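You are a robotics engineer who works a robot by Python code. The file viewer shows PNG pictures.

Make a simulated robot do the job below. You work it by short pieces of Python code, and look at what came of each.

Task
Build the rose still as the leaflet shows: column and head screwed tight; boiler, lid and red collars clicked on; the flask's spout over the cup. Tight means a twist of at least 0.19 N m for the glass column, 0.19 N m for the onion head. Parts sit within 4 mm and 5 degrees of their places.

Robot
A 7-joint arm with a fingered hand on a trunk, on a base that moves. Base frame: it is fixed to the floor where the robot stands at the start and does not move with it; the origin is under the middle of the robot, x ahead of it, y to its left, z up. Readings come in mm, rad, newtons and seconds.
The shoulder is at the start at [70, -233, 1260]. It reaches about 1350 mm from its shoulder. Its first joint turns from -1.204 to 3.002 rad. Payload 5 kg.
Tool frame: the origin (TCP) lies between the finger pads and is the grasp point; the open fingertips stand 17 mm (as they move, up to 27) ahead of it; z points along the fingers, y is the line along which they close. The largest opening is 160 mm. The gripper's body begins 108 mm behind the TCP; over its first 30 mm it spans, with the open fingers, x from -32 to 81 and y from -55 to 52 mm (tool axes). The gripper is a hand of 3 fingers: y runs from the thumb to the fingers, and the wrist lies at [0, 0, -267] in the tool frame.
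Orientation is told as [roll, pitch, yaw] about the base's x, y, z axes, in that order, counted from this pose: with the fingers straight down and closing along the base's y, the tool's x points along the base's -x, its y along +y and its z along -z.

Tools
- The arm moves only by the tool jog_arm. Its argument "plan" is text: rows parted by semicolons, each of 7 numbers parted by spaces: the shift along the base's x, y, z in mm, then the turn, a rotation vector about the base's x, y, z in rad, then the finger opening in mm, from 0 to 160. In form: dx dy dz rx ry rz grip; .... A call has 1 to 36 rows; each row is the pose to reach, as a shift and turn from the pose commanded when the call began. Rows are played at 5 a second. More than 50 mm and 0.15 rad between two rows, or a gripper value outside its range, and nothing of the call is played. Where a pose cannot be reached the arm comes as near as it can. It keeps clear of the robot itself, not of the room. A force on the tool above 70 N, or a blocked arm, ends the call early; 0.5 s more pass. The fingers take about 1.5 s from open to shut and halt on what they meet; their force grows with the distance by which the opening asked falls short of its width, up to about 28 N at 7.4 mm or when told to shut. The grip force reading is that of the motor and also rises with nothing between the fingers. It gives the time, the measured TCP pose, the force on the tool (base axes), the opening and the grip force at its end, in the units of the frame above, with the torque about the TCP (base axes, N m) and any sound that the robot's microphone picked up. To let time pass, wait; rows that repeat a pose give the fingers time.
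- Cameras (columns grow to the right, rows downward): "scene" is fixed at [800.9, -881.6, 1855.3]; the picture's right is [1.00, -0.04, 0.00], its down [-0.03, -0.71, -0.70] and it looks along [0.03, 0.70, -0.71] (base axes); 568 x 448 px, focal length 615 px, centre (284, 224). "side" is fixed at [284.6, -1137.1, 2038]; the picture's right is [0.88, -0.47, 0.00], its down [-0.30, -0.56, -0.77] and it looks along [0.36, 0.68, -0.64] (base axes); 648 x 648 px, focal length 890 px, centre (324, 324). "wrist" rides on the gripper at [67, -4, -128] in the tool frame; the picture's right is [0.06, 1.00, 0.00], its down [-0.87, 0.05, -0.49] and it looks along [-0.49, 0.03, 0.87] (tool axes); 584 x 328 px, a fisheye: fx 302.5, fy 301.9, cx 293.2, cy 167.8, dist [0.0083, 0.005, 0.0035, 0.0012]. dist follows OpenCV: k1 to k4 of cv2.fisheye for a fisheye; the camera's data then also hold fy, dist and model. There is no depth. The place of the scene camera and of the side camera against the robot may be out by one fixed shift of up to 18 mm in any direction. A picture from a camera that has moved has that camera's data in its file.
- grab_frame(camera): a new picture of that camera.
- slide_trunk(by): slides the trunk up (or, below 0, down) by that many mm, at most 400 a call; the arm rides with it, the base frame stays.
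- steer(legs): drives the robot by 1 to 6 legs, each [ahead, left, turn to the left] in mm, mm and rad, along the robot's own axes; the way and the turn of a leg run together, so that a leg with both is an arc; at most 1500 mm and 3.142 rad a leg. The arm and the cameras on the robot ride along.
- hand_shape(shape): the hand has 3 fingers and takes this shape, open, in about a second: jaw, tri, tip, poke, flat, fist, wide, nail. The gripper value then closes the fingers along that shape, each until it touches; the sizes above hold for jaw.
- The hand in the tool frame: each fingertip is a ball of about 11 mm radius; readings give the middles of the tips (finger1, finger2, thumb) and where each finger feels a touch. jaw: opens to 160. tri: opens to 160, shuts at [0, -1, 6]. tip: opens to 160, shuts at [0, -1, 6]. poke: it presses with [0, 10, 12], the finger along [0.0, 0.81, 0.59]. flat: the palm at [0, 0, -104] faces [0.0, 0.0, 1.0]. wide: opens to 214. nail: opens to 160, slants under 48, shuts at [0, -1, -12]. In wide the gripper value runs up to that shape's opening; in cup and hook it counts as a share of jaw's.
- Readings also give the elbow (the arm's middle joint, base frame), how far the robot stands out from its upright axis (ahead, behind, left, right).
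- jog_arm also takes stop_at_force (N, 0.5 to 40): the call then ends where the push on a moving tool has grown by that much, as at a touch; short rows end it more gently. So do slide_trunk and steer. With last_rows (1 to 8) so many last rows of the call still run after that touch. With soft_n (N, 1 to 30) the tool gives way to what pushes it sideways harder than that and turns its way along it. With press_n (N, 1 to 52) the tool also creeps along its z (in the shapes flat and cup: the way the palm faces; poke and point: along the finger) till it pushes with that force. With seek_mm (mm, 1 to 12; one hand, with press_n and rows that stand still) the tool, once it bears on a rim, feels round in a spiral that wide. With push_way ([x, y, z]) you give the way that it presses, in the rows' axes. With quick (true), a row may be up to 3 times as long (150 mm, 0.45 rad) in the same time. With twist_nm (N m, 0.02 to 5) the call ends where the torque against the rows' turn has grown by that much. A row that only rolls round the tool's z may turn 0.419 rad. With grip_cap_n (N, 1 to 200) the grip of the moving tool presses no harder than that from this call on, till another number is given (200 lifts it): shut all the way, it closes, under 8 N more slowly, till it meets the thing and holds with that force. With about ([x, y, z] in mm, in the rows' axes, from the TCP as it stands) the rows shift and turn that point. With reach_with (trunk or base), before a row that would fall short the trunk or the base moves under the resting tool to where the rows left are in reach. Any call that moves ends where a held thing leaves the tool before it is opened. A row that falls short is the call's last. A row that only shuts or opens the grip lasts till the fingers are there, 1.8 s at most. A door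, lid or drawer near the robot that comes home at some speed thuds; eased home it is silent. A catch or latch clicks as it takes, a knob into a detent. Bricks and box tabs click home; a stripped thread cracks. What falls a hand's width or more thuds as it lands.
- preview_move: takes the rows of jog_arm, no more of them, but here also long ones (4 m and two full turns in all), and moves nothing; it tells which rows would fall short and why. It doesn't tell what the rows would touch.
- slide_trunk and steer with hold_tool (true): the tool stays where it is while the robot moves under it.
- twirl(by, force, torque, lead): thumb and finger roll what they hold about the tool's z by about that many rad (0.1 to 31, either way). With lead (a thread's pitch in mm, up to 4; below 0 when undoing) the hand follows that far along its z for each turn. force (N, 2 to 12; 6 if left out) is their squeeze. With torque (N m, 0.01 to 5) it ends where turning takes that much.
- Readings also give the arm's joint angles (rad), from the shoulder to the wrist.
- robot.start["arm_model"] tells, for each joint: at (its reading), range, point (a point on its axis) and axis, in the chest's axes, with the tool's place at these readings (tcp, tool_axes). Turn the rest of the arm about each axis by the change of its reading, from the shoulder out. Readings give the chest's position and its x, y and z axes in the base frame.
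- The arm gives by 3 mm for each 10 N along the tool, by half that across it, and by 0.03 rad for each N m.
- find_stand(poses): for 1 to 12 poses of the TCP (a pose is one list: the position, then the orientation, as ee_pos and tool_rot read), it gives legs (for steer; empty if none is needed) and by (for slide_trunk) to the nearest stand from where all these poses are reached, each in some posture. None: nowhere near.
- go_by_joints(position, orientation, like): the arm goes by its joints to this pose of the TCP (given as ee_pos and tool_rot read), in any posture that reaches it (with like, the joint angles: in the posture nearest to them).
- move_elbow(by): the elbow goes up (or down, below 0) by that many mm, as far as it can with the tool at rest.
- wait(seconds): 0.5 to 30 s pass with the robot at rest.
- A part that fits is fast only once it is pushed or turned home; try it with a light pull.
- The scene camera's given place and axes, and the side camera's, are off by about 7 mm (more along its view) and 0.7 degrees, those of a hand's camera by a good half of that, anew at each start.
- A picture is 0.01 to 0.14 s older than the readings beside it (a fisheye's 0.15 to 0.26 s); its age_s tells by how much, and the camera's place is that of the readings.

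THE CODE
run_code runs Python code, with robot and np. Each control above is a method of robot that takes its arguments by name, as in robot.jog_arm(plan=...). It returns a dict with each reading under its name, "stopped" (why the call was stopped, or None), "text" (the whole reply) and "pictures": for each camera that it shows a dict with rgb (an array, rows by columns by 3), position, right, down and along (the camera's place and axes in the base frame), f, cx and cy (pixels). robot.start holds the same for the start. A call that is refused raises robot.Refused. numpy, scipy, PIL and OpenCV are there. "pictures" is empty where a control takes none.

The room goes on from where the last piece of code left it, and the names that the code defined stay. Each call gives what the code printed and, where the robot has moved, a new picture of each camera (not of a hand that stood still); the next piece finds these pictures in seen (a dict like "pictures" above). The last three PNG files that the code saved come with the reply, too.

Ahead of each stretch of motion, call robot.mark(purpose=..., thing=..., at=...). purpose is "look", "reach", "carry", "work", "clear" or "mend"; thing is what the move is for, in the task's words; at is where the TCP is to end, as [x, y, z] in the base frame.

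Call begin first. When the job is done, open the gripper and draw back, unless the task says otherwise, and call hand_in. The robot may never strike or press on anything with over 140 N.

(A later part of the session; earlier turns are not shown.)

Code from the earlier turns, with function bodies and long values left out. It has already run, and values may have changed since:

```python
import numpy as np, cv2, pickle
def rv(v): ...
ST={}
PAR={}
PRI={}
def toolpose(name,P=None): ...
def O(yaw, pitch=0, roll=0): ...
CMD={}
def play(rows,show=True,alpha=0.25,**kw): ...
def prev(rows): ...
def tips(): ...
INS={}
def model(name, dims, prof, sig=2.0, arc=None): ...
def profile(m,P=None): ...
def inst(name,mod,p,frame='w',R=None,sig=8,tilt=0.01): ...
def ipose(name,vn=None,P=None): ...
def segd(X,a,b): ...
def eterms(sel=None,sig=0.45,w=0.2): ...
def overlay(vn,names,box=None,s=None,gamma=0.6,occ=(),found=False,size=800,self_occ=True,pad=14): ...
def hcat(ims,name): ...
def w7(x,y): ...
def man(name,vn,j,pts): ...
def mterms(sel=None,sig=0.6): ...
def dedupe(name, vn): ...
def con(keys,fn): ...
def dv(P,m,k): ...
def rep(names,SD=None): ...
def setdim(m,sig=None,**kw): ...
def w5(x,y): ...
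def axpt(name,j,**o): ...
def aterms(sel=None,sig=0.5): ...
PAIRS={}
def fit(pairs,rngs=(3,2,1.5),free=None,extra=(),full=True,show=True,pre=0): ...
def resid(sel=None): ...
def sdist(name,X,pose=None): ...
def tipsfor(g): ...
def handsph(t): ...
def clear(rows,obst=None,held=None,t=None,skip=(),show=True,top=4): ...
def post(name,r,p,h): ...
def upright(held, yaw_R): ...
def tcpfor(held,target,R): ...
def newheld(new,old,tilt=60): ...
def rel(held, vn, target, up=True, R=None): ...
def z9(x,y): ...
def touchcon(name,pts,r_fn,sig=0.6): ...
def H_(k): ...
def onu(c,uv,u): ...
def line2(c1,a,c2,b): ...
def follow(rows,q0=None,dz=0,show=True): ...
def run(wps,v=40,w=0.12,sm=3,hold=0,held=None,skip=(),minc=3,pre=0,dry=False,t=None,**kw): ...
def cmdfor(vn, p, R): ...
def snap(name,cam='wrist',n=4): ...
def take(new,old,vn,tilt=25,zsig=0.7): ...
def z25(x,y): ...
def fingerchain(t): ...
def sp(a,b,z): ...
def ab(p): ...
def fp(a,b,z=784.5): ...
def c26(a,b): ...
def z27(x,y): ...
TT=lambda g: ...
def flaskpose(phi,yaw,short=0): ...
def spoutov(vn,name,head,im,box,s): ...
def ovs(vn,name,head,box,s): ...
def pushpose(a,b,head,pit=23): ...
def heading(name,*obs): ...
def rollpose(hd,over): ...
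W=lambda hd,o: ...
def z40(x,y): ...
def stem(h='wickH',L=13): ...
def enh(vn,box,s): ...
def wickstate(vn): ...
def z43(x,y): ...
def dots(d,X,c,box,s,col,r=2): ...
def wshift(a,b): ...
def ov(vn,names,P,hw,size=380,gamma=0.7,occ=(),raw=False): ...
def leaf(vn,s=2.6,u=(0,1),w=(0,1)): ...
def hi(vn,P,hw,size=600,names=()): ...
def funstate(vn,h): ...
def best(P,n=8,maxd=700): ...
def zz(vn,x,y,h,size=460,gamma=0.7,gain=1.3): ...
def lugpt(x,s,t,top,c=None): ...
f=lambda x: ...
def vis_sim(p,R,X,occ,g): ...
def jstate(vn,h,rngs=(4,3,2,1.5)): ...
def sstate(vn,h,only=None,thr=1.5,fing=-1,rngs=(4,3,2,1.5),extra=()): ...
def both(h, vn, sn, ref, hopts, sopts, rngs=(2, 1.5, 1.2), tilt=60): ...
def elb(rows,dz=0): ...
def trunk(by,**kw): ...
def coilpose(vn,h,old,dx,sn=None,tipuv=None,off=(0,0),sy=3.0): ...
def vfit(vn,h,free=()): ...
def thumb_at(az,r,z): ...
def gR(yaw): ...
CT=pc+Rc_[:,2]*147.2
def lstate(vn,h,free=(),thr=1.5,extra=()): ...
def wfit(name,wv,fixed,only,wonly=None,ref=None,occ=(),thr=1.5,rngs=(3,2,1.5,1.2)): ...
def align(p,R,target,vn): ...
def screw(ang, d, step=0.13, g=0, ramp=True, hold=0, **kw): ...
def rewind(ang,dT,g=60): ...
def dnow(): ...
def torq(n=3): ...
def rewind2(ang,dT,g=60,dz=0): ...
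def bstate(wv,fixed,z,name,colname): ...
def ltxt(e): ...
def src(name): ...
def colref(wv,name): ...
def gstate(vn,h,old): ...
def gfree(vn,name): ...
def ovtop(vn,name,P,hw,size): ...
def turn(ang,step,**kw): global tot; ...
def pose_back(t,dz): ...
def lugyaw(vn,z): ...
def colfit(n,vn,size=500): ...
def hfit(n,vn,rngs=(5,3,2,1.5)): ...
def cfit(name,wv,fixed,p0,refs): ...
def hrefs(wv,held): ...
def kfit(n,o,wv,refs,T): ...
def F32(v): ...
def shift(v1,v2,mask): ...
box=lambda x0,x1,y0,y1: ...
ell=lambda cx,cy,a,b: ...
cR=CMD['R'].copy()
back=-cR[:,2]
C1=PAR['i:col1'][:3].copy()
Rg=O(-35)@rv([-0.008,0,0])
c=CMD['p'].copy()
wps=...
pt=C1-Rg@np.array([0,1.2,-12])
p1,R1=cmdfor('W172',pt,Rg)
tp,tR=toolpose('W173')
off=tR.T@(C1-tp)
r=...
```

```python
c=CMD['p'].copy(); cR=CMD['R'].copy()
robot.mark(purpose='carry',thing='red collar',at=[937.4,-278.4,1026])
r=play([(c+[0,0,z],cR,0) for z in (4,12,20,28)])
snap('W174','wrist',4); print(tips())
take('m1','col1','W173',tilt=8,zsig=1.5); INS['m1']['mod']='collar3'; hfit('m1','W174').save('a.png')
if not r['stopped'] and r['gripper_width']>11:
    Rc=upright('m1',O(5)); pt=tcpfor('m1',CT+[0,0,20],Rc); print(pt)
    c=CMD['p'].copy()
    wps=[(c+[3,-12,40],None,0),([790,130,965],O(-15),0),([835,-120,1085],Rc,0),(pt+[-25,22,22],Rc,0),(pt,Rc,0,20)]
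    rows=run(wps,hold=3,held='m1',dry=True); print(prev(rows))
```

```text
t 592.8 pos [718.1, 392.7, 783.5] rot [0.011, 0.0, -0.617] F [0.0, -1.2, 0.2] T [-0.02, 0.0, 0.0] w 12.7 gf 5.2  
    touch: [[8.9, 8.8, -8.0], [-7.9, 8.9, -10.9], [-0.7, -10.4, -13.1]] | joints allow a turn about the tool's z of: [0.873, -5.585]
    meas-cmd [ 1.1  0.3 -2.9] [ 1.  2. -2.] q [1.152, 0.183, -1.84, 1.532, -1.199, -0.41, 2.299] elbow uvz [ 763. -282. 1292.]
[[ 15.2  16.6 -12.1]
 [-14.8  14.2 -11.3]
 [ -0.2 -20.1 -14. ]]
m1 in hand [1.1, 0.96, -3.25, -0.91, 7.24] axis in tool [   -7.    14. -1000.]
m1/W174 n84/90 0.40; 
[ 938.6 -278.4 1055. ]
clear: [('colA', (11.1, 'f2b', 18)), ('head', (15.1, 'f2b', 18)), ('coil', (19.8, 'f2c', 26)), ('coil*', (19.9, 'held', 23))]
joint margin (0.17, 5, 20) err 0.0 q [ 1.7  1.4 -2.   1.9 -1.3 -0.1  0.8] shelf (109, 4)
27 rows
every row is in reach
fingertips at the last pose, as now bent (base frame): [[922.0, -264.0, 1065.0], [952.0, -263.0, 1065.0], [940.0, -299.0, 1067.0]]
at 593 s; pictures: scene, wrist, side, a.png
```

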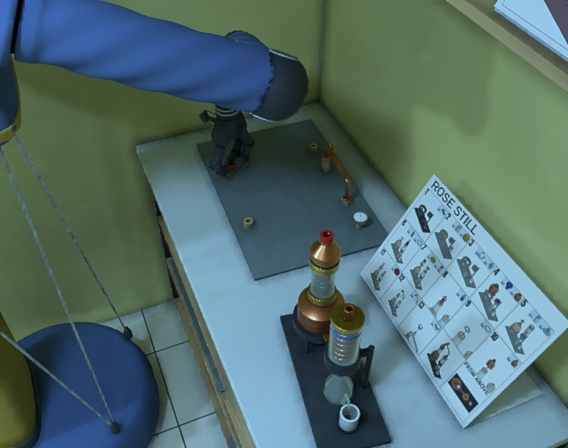

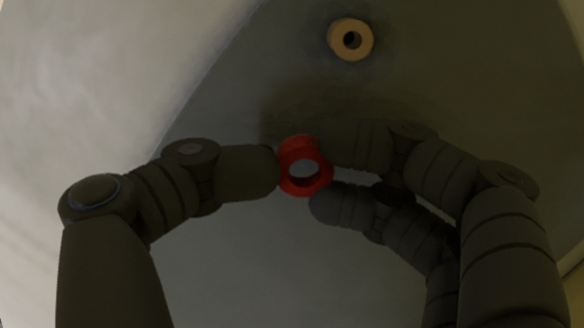

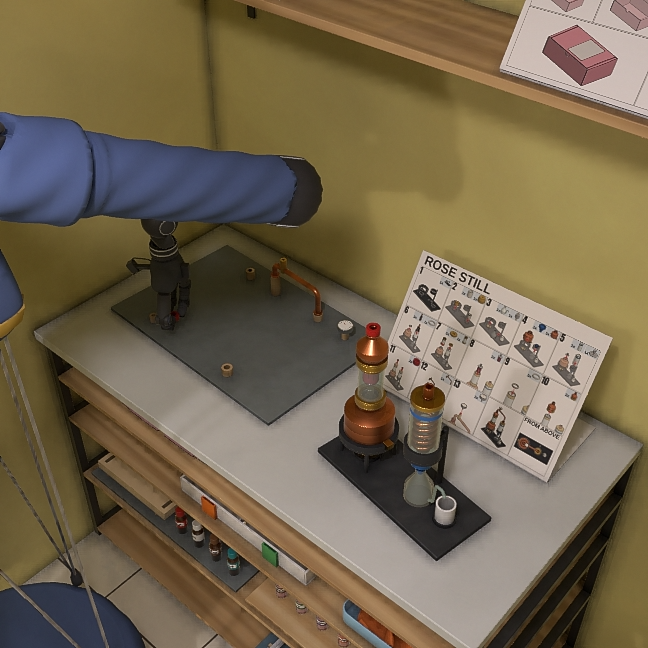

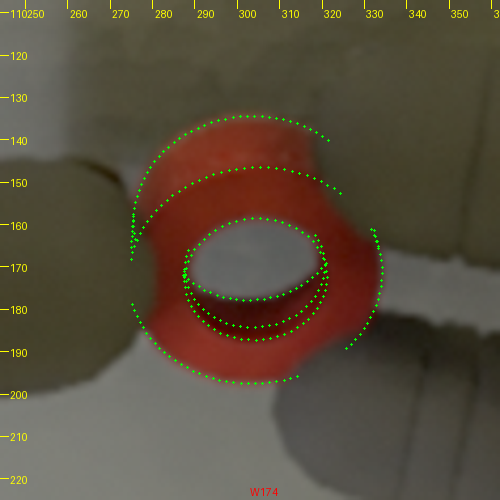

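```python
wps=[(c+[3,-12,40],None,0),([775,130,965],O(-15),0),([815,-150,1085],Rc,0),(pt+[-55,12,26],Rc,0),(pt+[-8,0,10],Rc,0,30),(pt,Rc,0,20)]
r=run(wps,hold=3,held='m1',minc=15)
snap('W175','wrist',4); snap('S90','side',4); snap('C74','scene',4)
print(PAR['i:coil'],[k for k in PAIRS if k[0]=='coil'])
a=PAR['i:coil'].copy(); cp,cRm=ipose('coil'); print(cp+cRm@np.array([0,0,147.2]))
model('ctube',dict(r=8.8,ri=5.9,h=26),'[(0,-h),(r,-h),(r,0),(ri,0),(ri,-12),(0,-12)]',sig=dict(r=0.15,ri=0.15,h=0.01))
inst('ctop','ctube',CT,sig=3,tilt=6)
newheld('m2','m1',tilt=8)
prs=[('m2','W175',dict(thr=1.5,only=[0,1,2,3],fing=1)),
     ('ctop','W175',dict(thr=1.5,only=[2,3],occ=['m2'],fing=1)),('ctop','W170',dict(thr=1.5,only=[2,3],fing=1)),('ctop','W165',dict(thr=1.5,only=[2,3],fing=1)),
     ('ctop','S89',dict(thr=1.5,only=[2,3])),('ctop','C73',dict(thr=1.5,only=[2,3])),
     ('lid','W175',dict(thr=1.5,only=[3,4],occ=['coil','m2'],fing=1)),('lid','W170',dict(thr=1.5,only=[3,4],occ=['coil'],fing=1)),('head','W170',dict(thr=1.5,only=[4,5],occ=['colA'],fing=1)),
     ('boiler','W175',dict(thr=1.5,only=[2],occ=['head','column'],fing=1)),('head','W175',dict(thr=1.5,only=[1,2,4,5],fing=1))]
fit(prs,rngs=(4,3,2,1.5,1.2),full=False,free=['i:ctop','i:m2','v:W175','v:W170'],show=False)
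print('ctop',PAR['i:ctop'].round(2).tolist(),'m2',PAR['i:m2'].round(2).tolist(),'v',PAR['v:W175'].round(2).tolist()); resid(lambda a,b:b=='W175' or a=='ctop')
CT3=PAR['i:ctop'][:3].copy(); p,R=ipose('m2','W175'); print('collar-top',(p-CT3).round(2).tolist(),(R[:2,2]*1000).round())
inst('mW','collar3',p,sig=4,tilt=5)
hcat([ov('W175',['ctop','lid','m2'],CT3+[0,0,0],40,size=480,occ=['m2','ctop']),ov('W170',['ctop','lid'],CT3+[0,0,-10],40,size=480),ov('S90',['ctop','mW'],CT3+[0,0,5],35,size=480),ov('S89',['ctop','lid'],CT3+[0,0,-10],40,size=480)],'a.png')
```

```text
clear: [('coil', (19.8, 'f2c', 26)), ('coil*', (19.9, 'held', 23)), ('floor', (21.5, 'f1b', 0)), ('wickholder', (24.9, 'f1c', 0))]
joint margin (0.15, 5, 19) err 0.0 q [ 1.7  1.4 -2.   1.9 -1.3 -0.1  0.8] shelf (109, 4)
t 598.2 pos [937.8, -277.7, 1052.8] rot [0.009, -0.008, 0.088] F [-0.1, -0.1, 0.2] T [0.04, 0.01, 0.0] w 12.5 gf 4.9  
    mean force: [0.24, 0.12, -0.26] | touch: [[9.3, 9.0, -8.8], [-9.1, 7.7, -9.3], [-1.3, -10.0, -12.9]] | joints allow a turn about the tool's z of: [2.269, -3.665]
    meas-cmd [-0.8  0.7 -2.2] [-5. -2.  1.] q [1.625, 1.374, -1.892, 1.885, -1.3, -0.077, 0.766] elbow uvz [ 400. -757. 1528.]
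[ 936.3 -278.4  891.1   -5.4    7.9] [('coil', 'W89')]
[ 937.4 -277.6 1038.2]
ctop [937.56, -276.93, 1037.22, -0.85, 0.34] m2 [1.14, 0.78, -3.66, -3.5, 13.23] v [-0.54, -0.53, -0.1, 0.3, 0.17, -3.0]
m2/W175 n91/108 0.42; ctop/W175 n25/29 0.61; ctop/W170 n43/47 0.37; ctop/W165 n40/47 0.32; ctop/S89 n16/25 0.39; ctop/C73 n23/25 0.46; lid/W175 n78/121 0.54; boiler/W175 n70/73 0.38; head/W175 n148/207 0.58; 
collar-top [-1.37, -0.36, 18.93] [ 3. 10.]
at 598 s; pictures: scene, wrist, side, a.png
```

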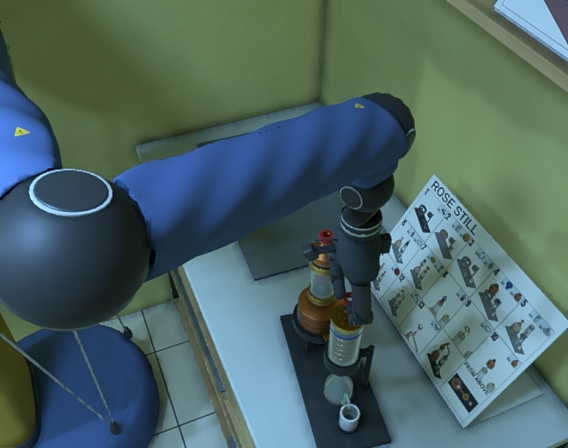

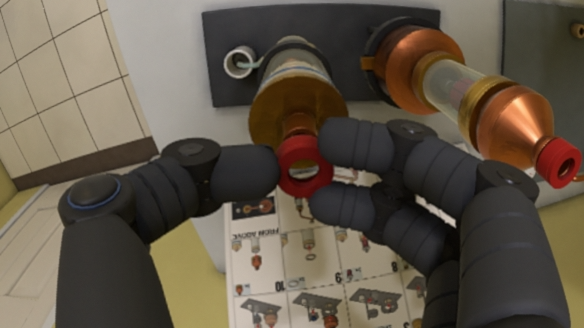

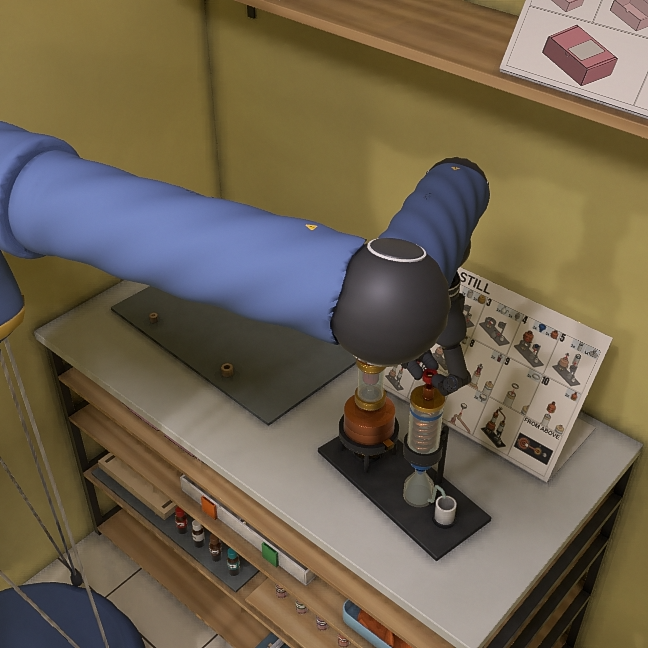

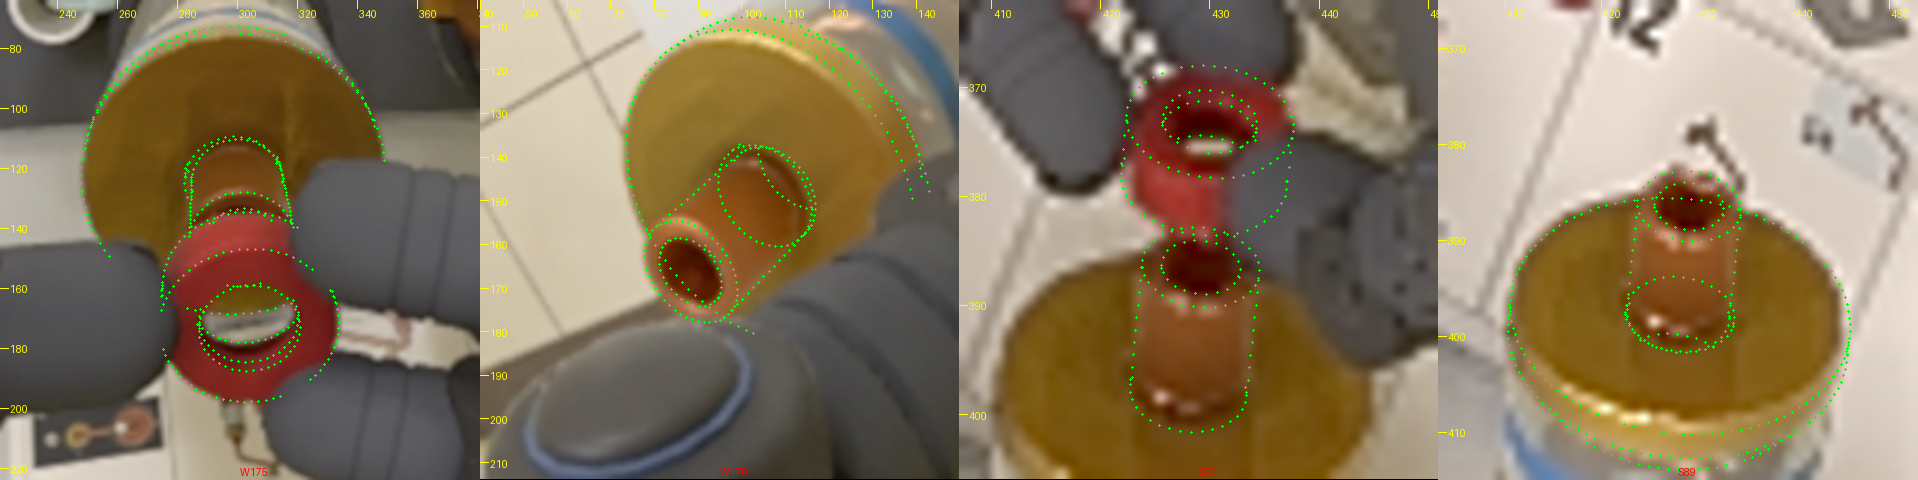

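```python
def crefs(wv,held): return [('ctop',wv,dict(thr=1.5,only=[2,3],occ=[held],fing=1)),('lid',wv,dict(thr=1.5,only=[3,4],occ=['coil',held],fing=1)),('boiler',wv,dict(thr=1.5,only=[2],occ=['head','column'],fing=1)),('head',wv,dict(thr=1.5,only=[1,2,4,5],fing=1))]
p2,R2=cfit('mW','W175',['S90'],p,crefs('W175','m2')); print((p2-CT3).round(2).tolist())
pm=(p+p2)/2
p1,R1=align(pm,R,CT3+[0,0,3.5],'W175'); print(p1-CMD['p'])
r=play([(p1+[0,0,z],R1,0) for z in (9,3,0,0,0)])
snap('W176','wrist',4); snap('S91','side',4)
newheld('m3','m2',tilt=8)
fit([('m3','W176',dict(thr=1.5,only=[0,1,2,3],fing=1))]+crefs('W176','m3'),rngs=(4,3,2,1.5,1.2),full=False,free=['i:m3','v:W176'],show=False)
p,R=ipose('m3','W176'); print('wrist only',(p-CT3).round(2).tolist(),PAR['i:m3'].round(2).tolist(),PAR['v:W176'].round(2).tolist())
im1=ov('W176',['ctop','m3'],CT3+[0,0,8],15,size=640,occ=['m3'])
p2,R2=cfit('mW2','W176',['S91'],p,crefs('W176','m3')); print((p2-CT3).round(2).tolist())
hcat([im1,ov('W176',[],CT3+[0,0,8],15,size=640,raw=True),ov('S91',['ctop','mW2'],CT3+[0,0,0],30,size=640,occ=['mW2'])],'a.png')
```

```text
mW [936.5, -277.34, 1055.74] in hand [0.82, 0.75, -3.25] v [-0.56, -0.57, -0.1, 0.54, 0.0, -2.81]
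m2/W175 n91/108 0.42; ctop/W175 n25/30 0.59; lid/W175 n80/120 0.55; boiler/W175 n70/73 0.38; head/W175 n147/207 0.58; mW/W175 n69/87 0.47; mW/S90 n31/42 0.43; 
[-1.07, -0.41, 18.52]
[  1.2   0.4 -15.2]
t 599.3 pos [940.3, -277.2, 1038.9] rot [0.024, -0.007, 0.087] F [-0.4, -0.3, 0.7] T [-0.03, -0.01, 0.02] w 12.5 gf 5.2  
    mean force: [-0.23, -0.16, -0.46] | touch: [[8.8, 8.9, -8.9], [-8.5, 7.9, -8.9], [-0.6, -9.7, -13.6]] | joints allow a turn about the tool's z of: [2.269, -3.665]
    meas-cmd [ 0.4  0.8 -0.9] [-0.  3. -0.] q [1.6, 1.368, -1.895, 1.868, -1.265, -0.073, 0.75] elbow uvz [ 402. -757. 1528.]
wrist only [1.77, 0.2, 4.77] [1.03, 0.81, -3.49, -7.96, 17.03] [0.16, -0.01, 0.24, -0.64, 0.99, -1.68]
mW2 [939.16, -276.96, 1042.34] in hand [1.25, 0.63, -3.87] v [0.18, -0.03, 0.22, -0.45, 0.96, -1.56]
m3/W176 n98/109 0.48; ctop/W176 n23/32 0.40; lid/W176 n60/114 0.40; boiler/W176 n69/75 0.39; head/W176 n168/229 0.49; mW2/W176 n70/89 0.53; mW2/S91 n31/42 0.45; 
[1.59, -0.03, 5.12]
at 599 s; pictures: scene, wrist, side, a.png
```

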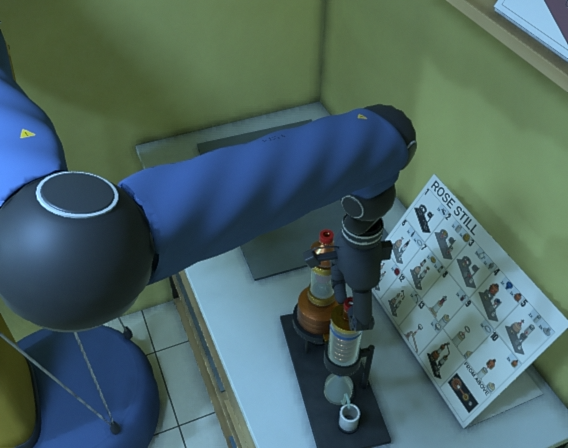

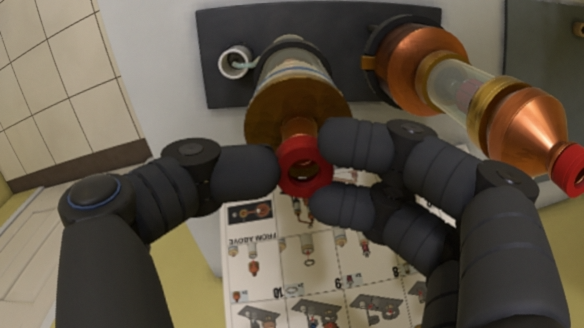

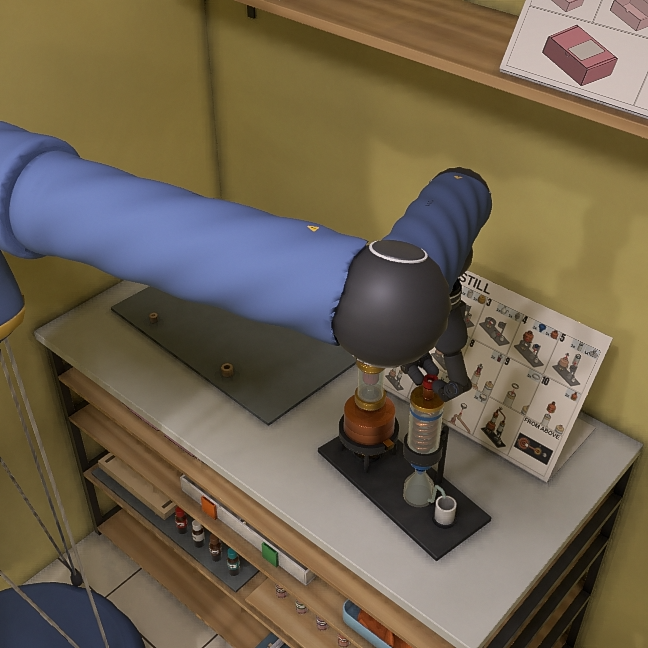

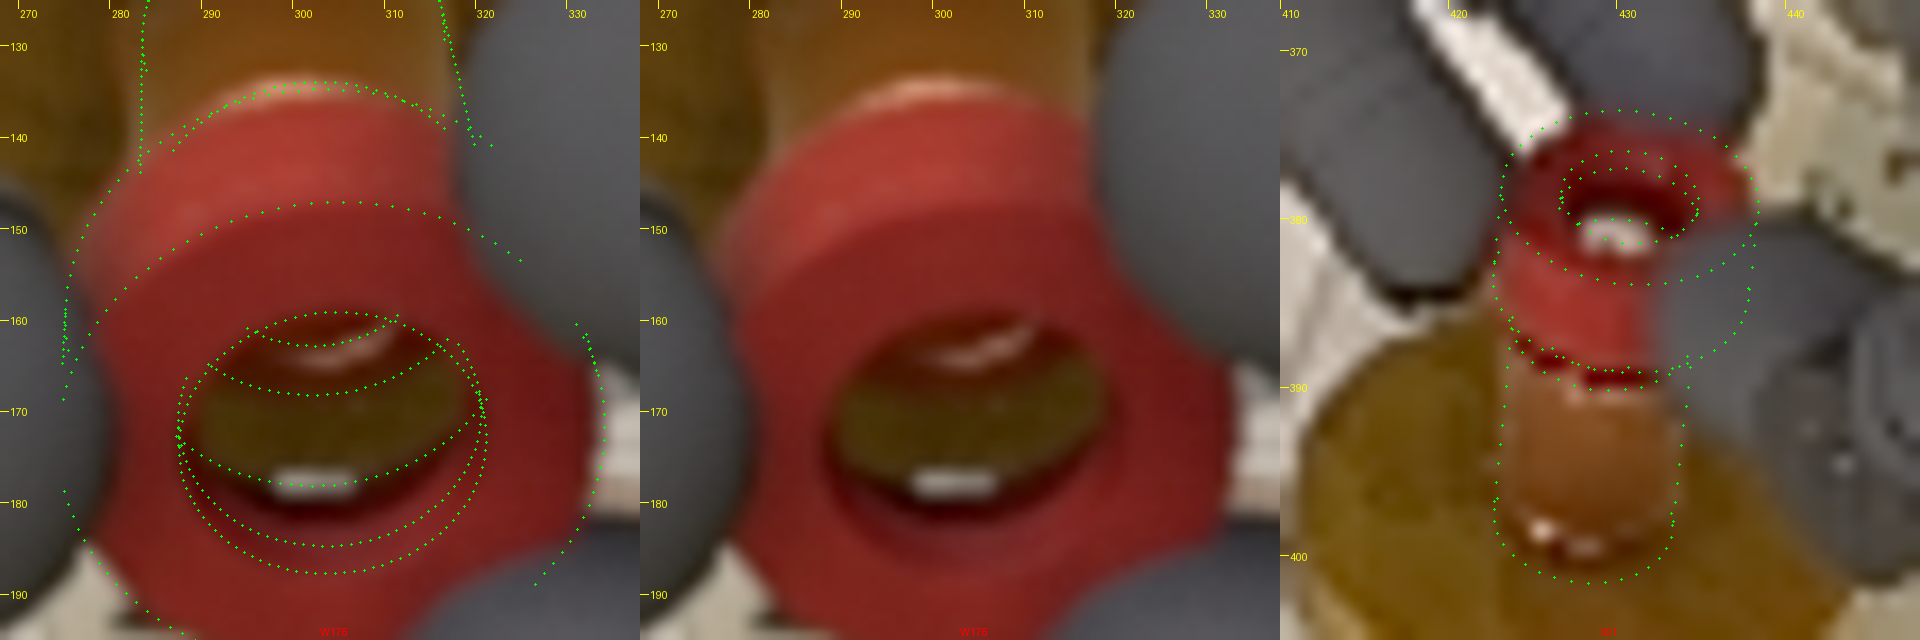

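```python
c=CMD['p']+np.array([-1.7,-0.1,0]); cR=CMD['R'].copy(); z0=ST['ee_pos'][2]
r=play([(c+[0,0,-z],cR,0) for z in (1.5,3,4.3,5.5,7,8.5,10.5,12.5,14,15.3,16.5)],stop_at_force=2.5)
print('went',z0-r['ee_pos'][2])
snap('W177','wrist',4); snap('S92','side',4)
newheld('m4','m3',tilt=15)
fit([('m4','W177',dict(thr=1.5,only=[0,1,2,3],fing=1))]+crefs('W177','m4'),rngs=(4,3,2,1.5,1.2),full=False,free=['i:m4','v:W177'],show=False)
p,R=ipose('m4','W177'); print('wrist only',(p-CT3).round(2).tolist(),PAR['i:m4'].round(2).tolist(),PAR['v:W177'].round(2).tolist())
hcat([ov('W177',['ctop','m4'],CT3+[0,0,4],20,size=640,occ=['m4']),ov('W177',[],CT3+[0,0,4],20,size=640,raw=True),ov('S92',[],CT3+[0,0,0],30,size=640,raw=True)],'a.png')
```

```text
t 600.8 pos [938.6, -278.2, 1034.2] rot [0.024, -0.007, 0.087] F [-0.2, 0.1, 1.5] T [-0.03, -0.01, 0.0] w 12.7 gf 5.2 STOP: stopped in row 5: the force on the tool changed by as much as was asked; the commanded pose now lies on the row's line, as far along as the tool got
    touch: [[8.8, 9.3, -10.4], [-8.8, 8.2, -9.6], [-1.1, -9.6, -13.4]] | joints allow a turn about the tool's z of: [2.269, -3.665] | stopped in row 5: the force on the tool changed by as much as was asked; the commanded pose now lies on the row's line, as far along as the tool got
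    meas-cmd [ 0.4 -0.1 10.9] [-0.  3. -0.] q [1.592, 1.372, -1.895, 1.869, -1.258, -0.079, 0.75] elbow uvz [ 402. -762. 1525.]
went 4.7000000000000455
wrist only [-0.17, -0.31, 0.7] [1.15, 0.87, -3.76, 4.46, 48.92] [-0.15, -0.35, -0.09, 0.78, 0.45, -3.0]
at 601 s; pictures: scene, wrist, side, a.png
```

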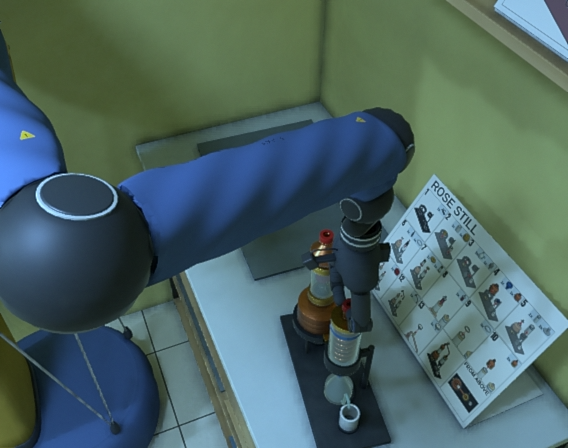

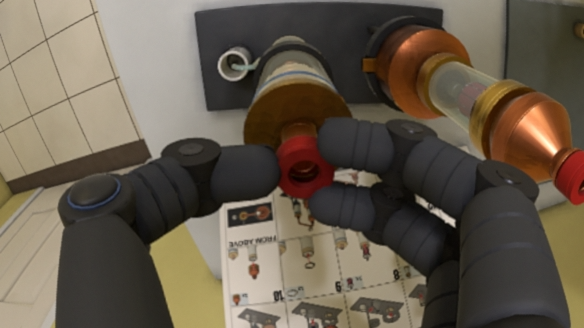

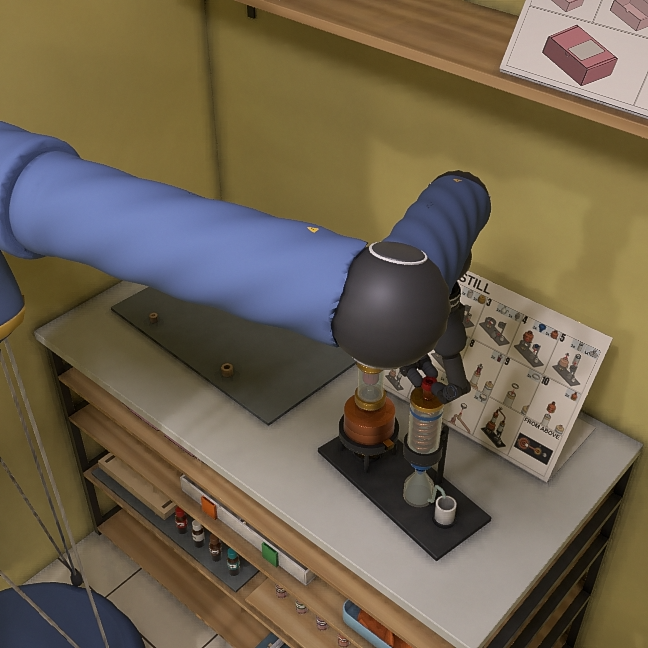

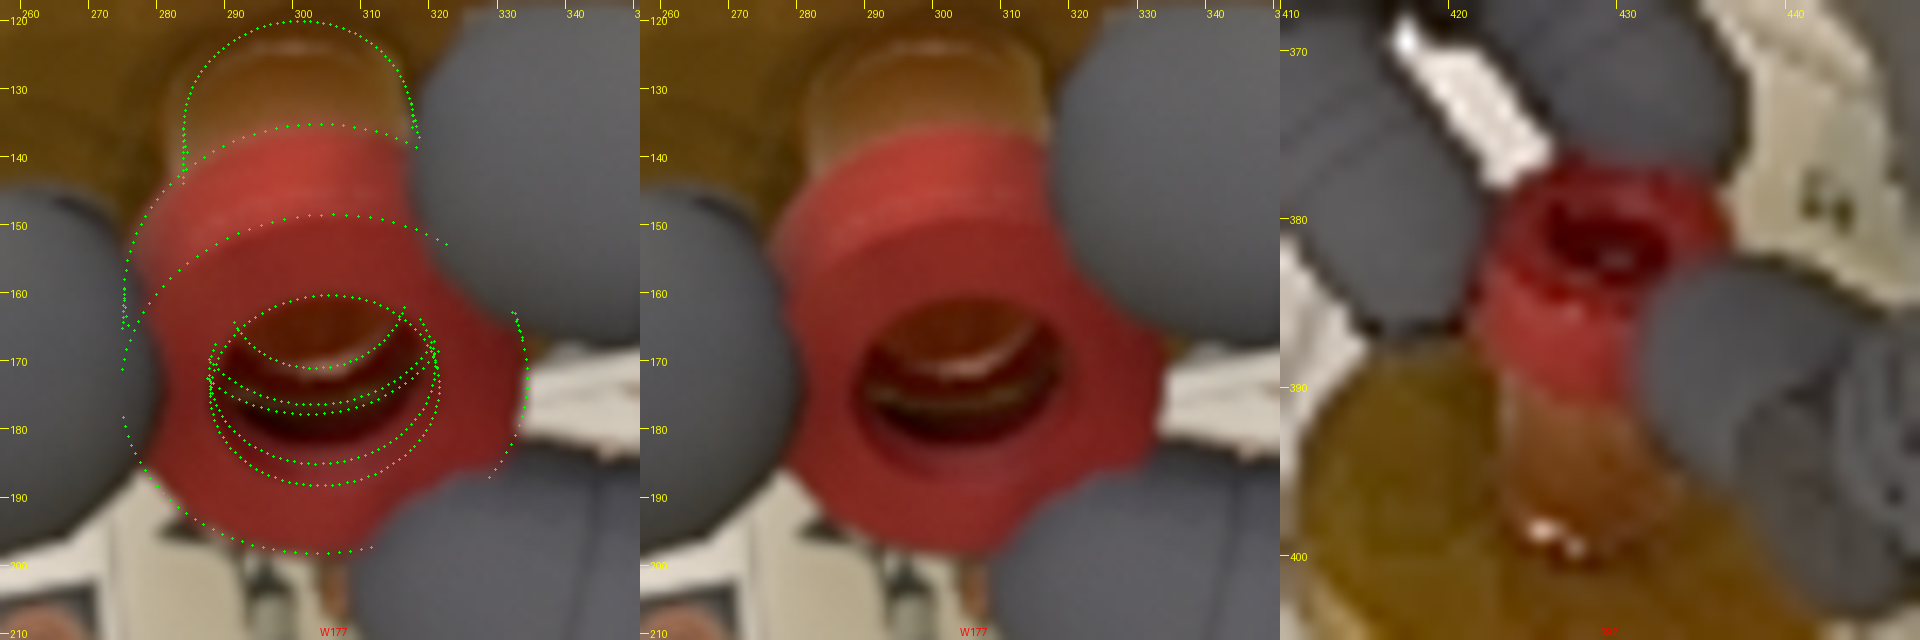

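```python
ims=[]
for wv,m,sv in (('W176','m3','S91'),('W177','m4','S92')):
    n='ct_'+wv; inst(n,'ctube',CT3,sig=2,tilt=8); PRI['i:'+n][1][2]=0.3
    fit([(n,wv,dict(thr=0.7,only=[2,3],occ=[m],fing=1))],rngs=(3,2,1.5,1.2),full=False,free=['i:'+n],show=False)
    p,R=ipose(m,wv); print(wv,'tube',PAR['i:'+n].round(2).tolist(),'collar-tube',(p-PAR['i:'+n][:3]).round(2).tolist(),(R[:2,2]*1000).round()); resid(lambda a,b:a==n)
    ims.append(ov(wv,[n,m],CT3+[0,0,0],16,size=640,occ=[m],gamma=0.5))
ims.append(ov('W177',[],CT3+[0,0,8],9,size=640,raw=True,gamma=0.4))
hcat(ims,'a.png')
Y,X=np.mgrid[:648,:648]
for k,m in {'tube':box(421,436,392,402),'lid':box(410,420,388,410)|box(412,440,403,412),'jar':box(408,446,415,445)}.items(): print('side',k,shift('S91','S92',m),shift('S90','S91',m))
```

```text
W176 tube [937.63, -277.36, 1037.3, 1.01, -2.78] collar-tube [1.72, 0.6, 4.67] [5. 3.]
ct_W176/W176 n28/33 0.49; 
W177 tube [938.2, -277.12, 1037.22, 0.07, -0.09] collar-tube [-0.81, -0.13, 0.7] [37. 13.]
ct_W177/W177 n27/31 0.32; 
side tube ([-0.31, 0.25, 1.05], 4.5) ([-0.06, 0.23, 1.08], 3.1)
side lid ([-0.02, 0.01, 1.01], 2.6) ([-0.03, -0.01, 1.03], 3.6)
side jar ([0.0, 0.0, 1.01], 2.9) ([0.0, 0.0, 1.0], 0.3)
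at 601 s; pictures: a.png
```

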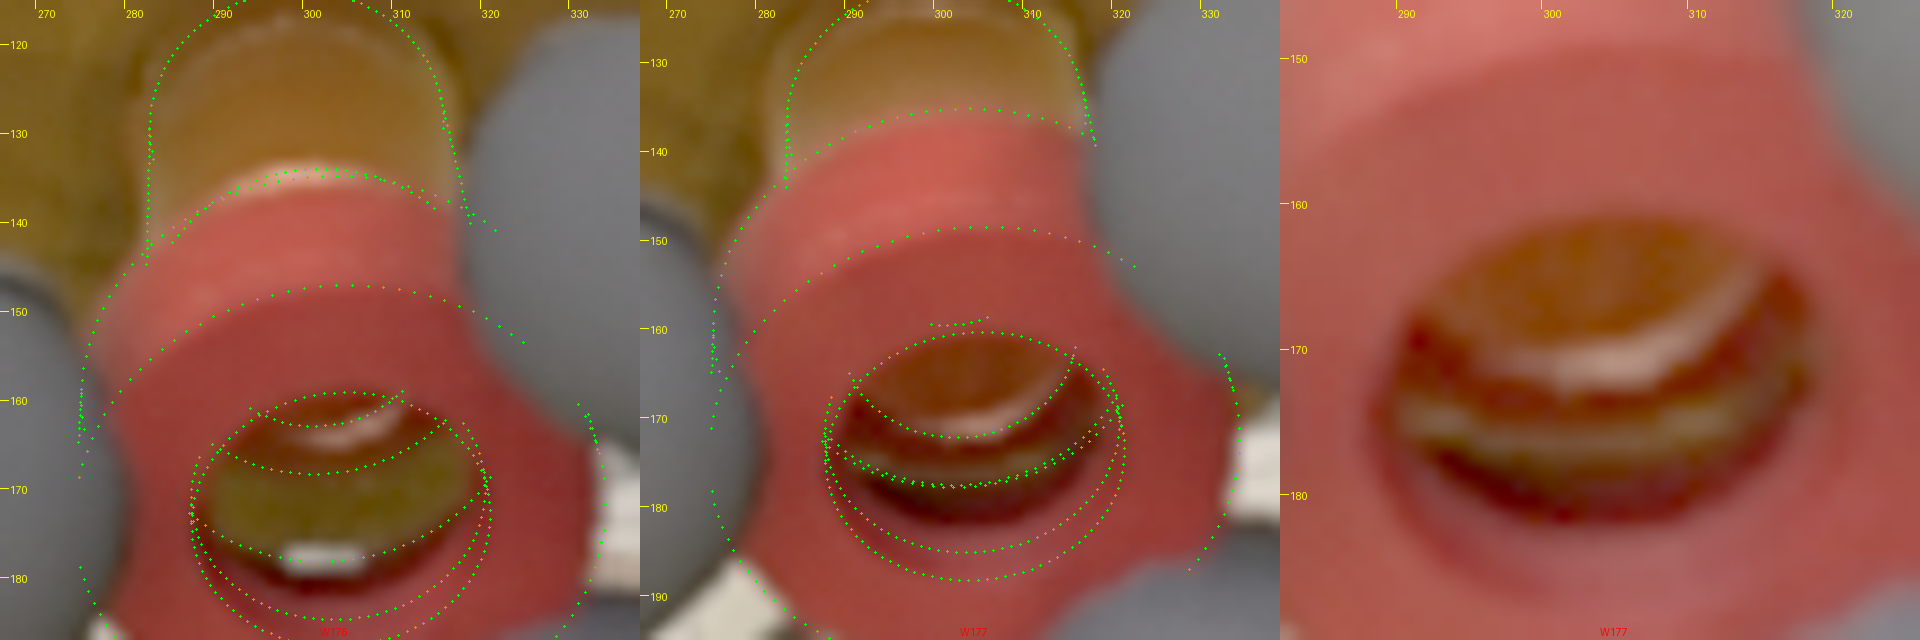

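```python
c0=CMD['p'].copy(); c=c0+np.array([-0.9,-0.25,0]); cR=CMD['R'].copy(); z0=ST['ee_pos'][2]
r=play([(c0+[0,0,0.9],cR,0),(c+[0,0,1.0],cR,0)]+[(c+[0,0,-z],cR,0) for z in (0.3,1.6,3,4.5,6.3,8,9.3,10.5,11.7,13)],stop_at_force=3)
print('went',z0-r['ee_pos'][2])
snap('W178','wrist',4); snap('S93','side',4)
newheld('m5','m4',tilt=15)
fit([('m5','W178',dict(thr=1.5,only=[1,2,3],fing=1))]+crefs('W178','m5')[1:],rngs=(4,3,2,1.5,1.2),full=False,free=['i:m5','v:W178'],show=False)
p,R=ipose('m5','W178'); print('wrist only',(p-CT3).round(2).tolist(),PAR['i:m5'].round(2).tolist(),PAR['v:W178'].round(2).tolist())
hcat([ov('W178',['ctop','m5'],CT3+[0,0,0],20,size=640,occ=['m5']),ov('W178',[],CT3+[0,0,0],20,size=640,raw=True,gamma=0.5),ov('S93',[],CT3+[0,0,0],30,size=640,raw=True)],'a.png')
```

```text
t 603.5 pos [936.6, -277.6, 1024.7] rot [0.024, -0.007, 0.087] F [0.0, -0.2, 0.7] T [-0.03, -0.01, 0.0] w 12.7 gf 5.4 STOP: stopped in row 11: the force on the tool changed by as much as was asked; the commanded pose now lies on the row's line, as far along as the tool got
    touch: [[8.3, 9.7, -9.6], [-9.2, 9.1, -9.5], [-1.7, -9.4, -13.3]] | joints allow a turn about the tool's z of: [2.269, -3.665] | heard: snap | stopped in row 11: the force on the tool changed by as much as was asked; the commanded pose now lies on the row's line, as far along as the tool got
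    meas-cmd [-1.1  0.8  3.5] [0. 0. 0.] q [1.576, 1.37, -1.895, 1.864, -1.243, -0.086, 0.747] elbow uvz [ 403. -759. 1524.]
went 9.5
wrist only [-0.24, -1.25, -7.9] [1.03, 1.04, -4.26, 0.05, 36.75] [1.4, -1.05, 0.62, -0.44, 0.57, -2.07]
at 604 s; pictures: scene, wrist, side, a.png
```

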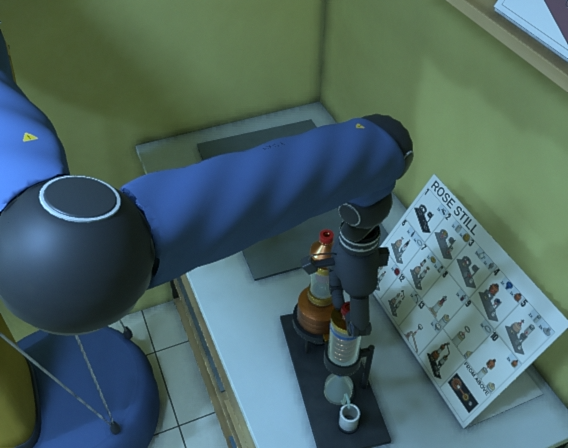

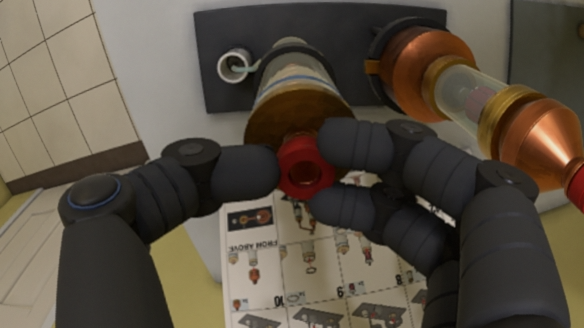

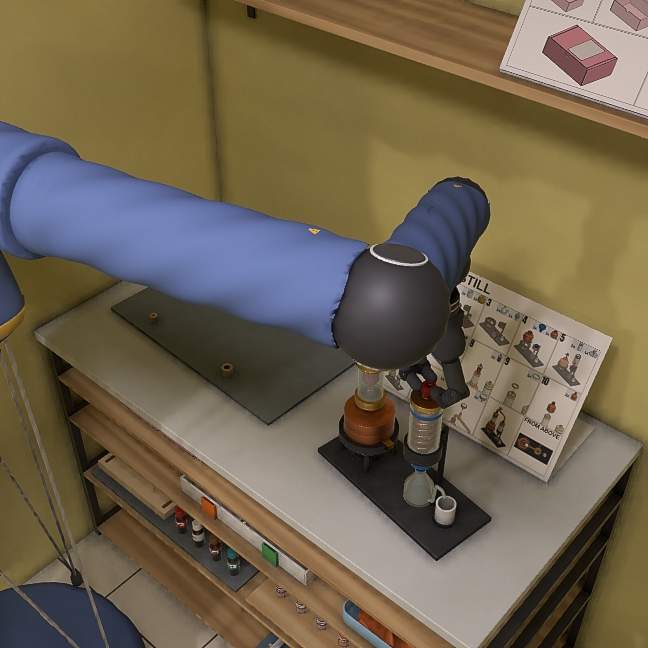

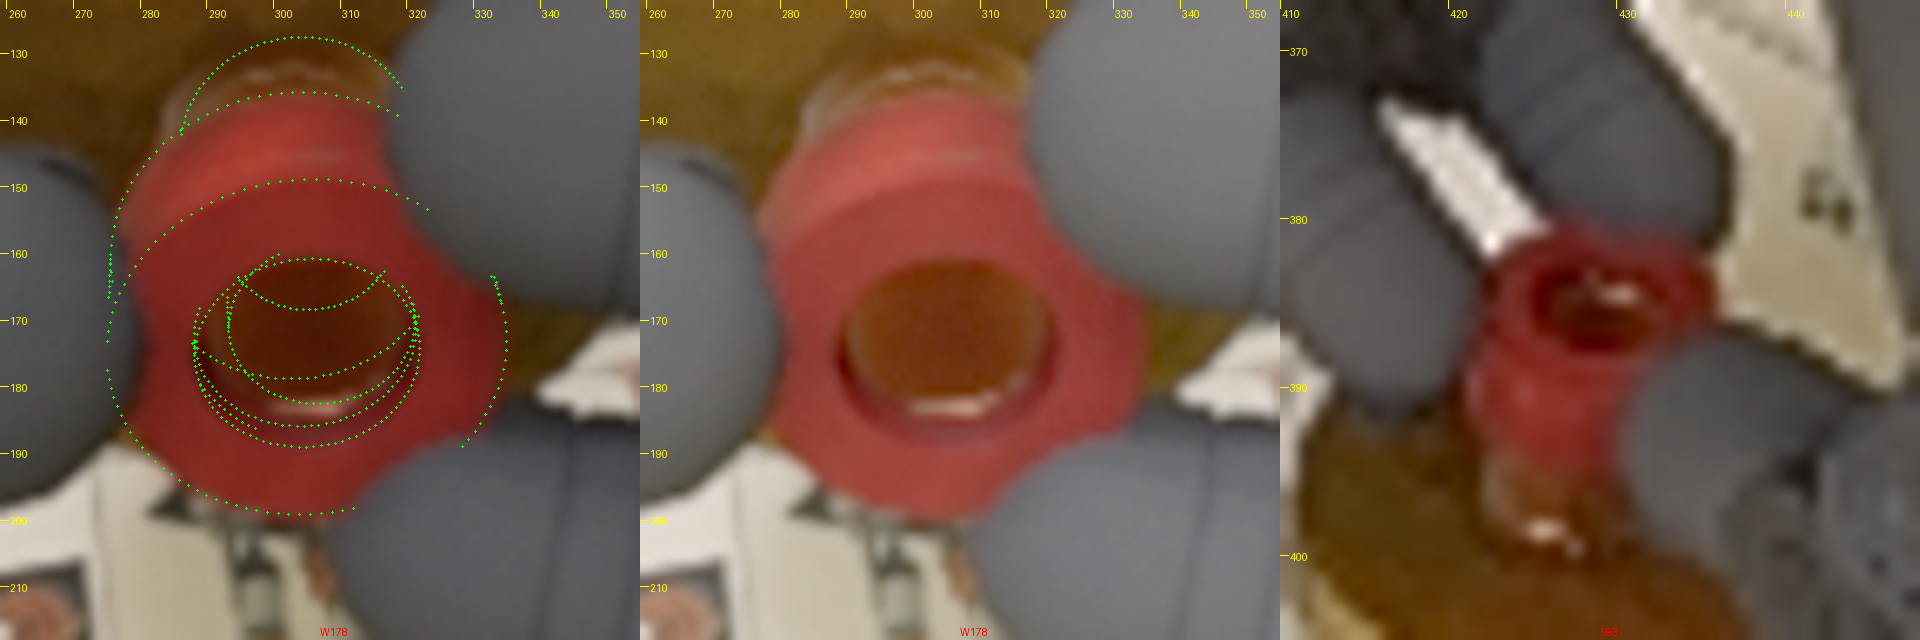

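```python
c=CMD['p'].copy(); cR=CMD['R'].copy()
robot.mark(purpose='work',thing='red collar',at=(c+[0,0,1.5]).tolist())
r=play([(c+[0,0,z],cR,0) for z in (0.8,1.6,1.6,1.6)])
cC=c.copy()
for i in range(8): print(i,PAR['i:o_pipe%d'%i].round(1).tolist(),np.round(profile('o_pipe%d'%i),1).tolist())
PA=np.array([971.5,398.8,813]); PB=np.array([1014.6,266.4,778]); PM=np.array([993,333,845.])
print(best(PA,14)); print(best(PB,14)); print(best(PM,14))
print(src('zz')); print(src('tri')); print(src('rays'))
```

```text
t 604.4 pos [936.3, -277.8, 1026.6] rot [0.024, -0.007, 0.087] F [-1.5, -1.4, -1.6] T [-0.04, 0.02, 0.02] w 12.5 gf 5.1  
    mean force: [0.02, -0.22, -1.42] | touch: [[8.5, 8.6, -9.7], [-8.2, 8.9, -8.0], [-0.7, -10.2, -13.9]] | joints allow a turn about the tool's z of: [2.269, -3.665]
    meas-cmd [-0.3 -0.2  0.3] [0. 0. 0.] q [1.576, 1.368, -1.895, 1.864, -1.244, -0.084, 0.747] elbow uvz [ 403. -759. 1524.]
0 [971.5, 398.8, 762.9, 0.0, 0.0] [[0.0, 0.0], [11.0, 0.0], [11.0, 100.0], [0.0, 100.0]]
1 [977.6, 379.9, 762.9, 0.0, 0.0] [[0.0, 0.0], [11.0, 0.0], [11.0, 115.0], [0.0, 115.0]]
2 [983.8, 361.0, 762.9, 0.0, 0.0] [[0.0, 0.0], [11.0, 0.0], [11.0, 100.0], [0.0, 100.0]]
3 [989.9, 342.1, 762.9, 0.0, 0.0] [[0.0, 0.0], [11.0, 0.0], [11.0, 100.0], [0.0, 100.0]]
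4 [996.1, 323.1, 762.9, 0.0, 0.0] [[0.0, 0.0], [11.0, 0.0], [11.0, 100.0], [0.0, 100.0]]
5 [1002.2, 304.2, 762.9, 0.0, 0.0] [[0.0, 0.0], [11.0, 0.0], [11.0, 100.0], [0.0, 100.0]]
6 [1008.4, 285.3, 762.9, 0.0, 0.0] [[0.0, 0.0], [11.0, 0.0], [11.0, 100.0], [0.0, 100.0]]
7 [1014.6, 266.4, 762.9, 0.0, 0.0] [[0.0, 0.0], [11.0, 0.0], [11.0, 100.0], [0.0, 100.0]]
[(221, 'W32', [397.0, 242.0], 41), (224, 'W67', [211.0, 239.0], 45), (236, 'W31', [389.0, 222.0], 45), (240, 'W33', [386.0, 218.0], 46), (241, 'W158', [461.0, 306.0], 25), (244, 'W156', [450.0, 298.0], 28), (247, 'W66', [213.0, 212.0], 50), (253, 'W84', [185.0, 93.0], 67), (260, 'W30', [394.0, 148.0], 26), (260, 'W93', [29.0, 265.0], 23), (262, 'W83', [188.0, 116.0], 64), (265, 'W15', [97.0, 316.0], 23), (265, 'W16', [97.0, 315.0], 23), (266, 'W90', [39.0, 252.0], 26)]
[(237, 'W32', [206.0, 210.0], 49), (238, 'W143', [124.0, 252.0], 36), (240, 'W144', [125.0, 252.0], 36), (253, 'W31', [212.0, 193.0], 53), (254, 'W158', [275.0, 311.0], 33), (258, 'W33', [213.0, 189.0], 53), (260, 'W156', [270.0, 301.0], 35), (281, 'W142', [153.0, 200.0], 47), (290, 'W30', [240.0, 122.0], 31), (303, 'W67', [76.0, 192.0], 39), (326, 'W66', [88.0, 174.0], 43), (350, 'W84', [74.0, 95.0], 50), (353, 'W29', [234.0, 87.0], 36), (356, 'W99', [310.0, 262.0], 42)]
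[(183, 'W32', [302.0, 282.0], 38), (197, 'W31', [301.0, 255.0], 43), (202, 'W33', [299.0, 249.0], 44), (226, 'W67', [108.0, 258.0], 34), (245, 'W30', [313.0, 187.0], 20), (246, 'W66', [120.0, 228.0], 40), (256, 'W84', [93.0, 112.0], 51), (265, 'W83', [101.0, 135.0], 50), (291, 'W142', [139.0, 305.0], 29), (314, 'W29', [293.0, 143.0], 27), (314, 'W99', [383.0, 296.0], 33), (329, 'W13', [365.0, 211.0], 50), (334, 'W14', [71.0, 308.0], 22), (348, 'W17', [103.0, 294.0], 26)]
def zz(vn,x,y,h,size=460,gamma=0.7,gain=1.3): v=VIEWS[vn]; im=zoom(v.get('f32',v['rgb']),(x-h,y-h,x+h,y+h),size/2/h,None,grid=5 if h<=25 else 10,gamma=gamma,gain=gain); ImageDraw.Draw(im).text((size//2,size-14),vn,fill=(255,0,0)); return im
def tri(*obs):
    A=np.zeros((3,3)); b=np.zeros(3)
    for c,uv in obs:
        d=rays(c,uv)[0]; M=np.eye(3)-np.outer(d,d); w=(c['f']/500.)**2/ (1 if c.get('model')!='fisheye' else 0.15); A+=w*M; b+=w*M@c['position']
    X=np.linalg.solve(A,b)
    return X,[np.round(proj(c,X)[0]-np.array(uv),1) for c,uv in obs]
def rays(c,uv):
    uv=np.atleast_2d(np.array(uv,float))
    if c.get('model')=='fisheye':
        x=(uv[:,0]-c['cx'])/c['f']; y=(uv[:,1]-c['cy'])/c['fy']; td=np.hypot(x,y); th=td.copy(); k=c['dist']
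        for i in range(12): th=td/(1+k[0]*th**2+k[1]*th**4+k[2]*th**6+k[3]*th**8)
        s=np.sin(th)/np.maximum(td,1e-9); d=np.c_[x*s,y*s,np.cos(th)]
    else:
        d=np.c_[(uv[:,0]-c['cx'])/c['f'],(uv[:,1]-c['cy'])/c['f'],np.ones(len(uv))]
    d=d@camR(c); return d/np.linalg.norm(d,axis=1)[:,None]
at 604 s; pictures: scene, wrist, side
```

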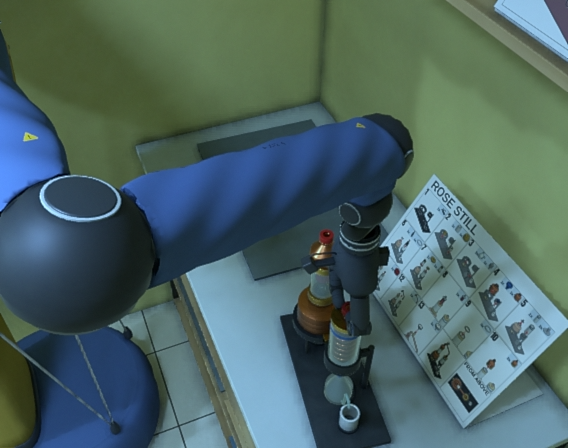

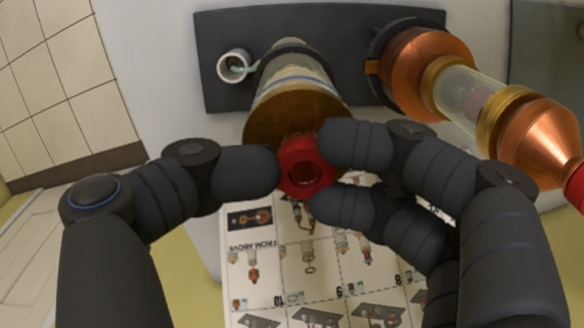

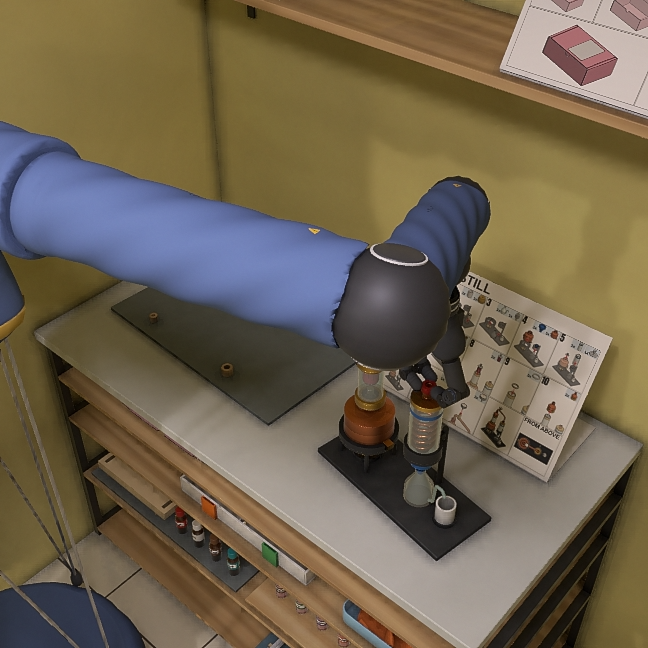

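```python
ims=[ov(v,[],np.array([993,333,825.]),100,size=640,raw=True,gamma=0.6) for v in ('W32','W30','W84')]
hcat(ims,'a.png')
ims=[ov(v,[],np.array([993,333,825.]),100,size=640,raw=True,gamma=0.6) for v in ('W66','W29','W83')]
hcat(ims,'b.png')
ims=[ov(v,[],np.array([993,333,825.]),100,size=640,raw=True,gamma=0.6) for v in ('S89','C73','W165')]
hcat(ims,'c.png')
```

```text
at 604 s; pictures: a.png, b.png, c.png
```

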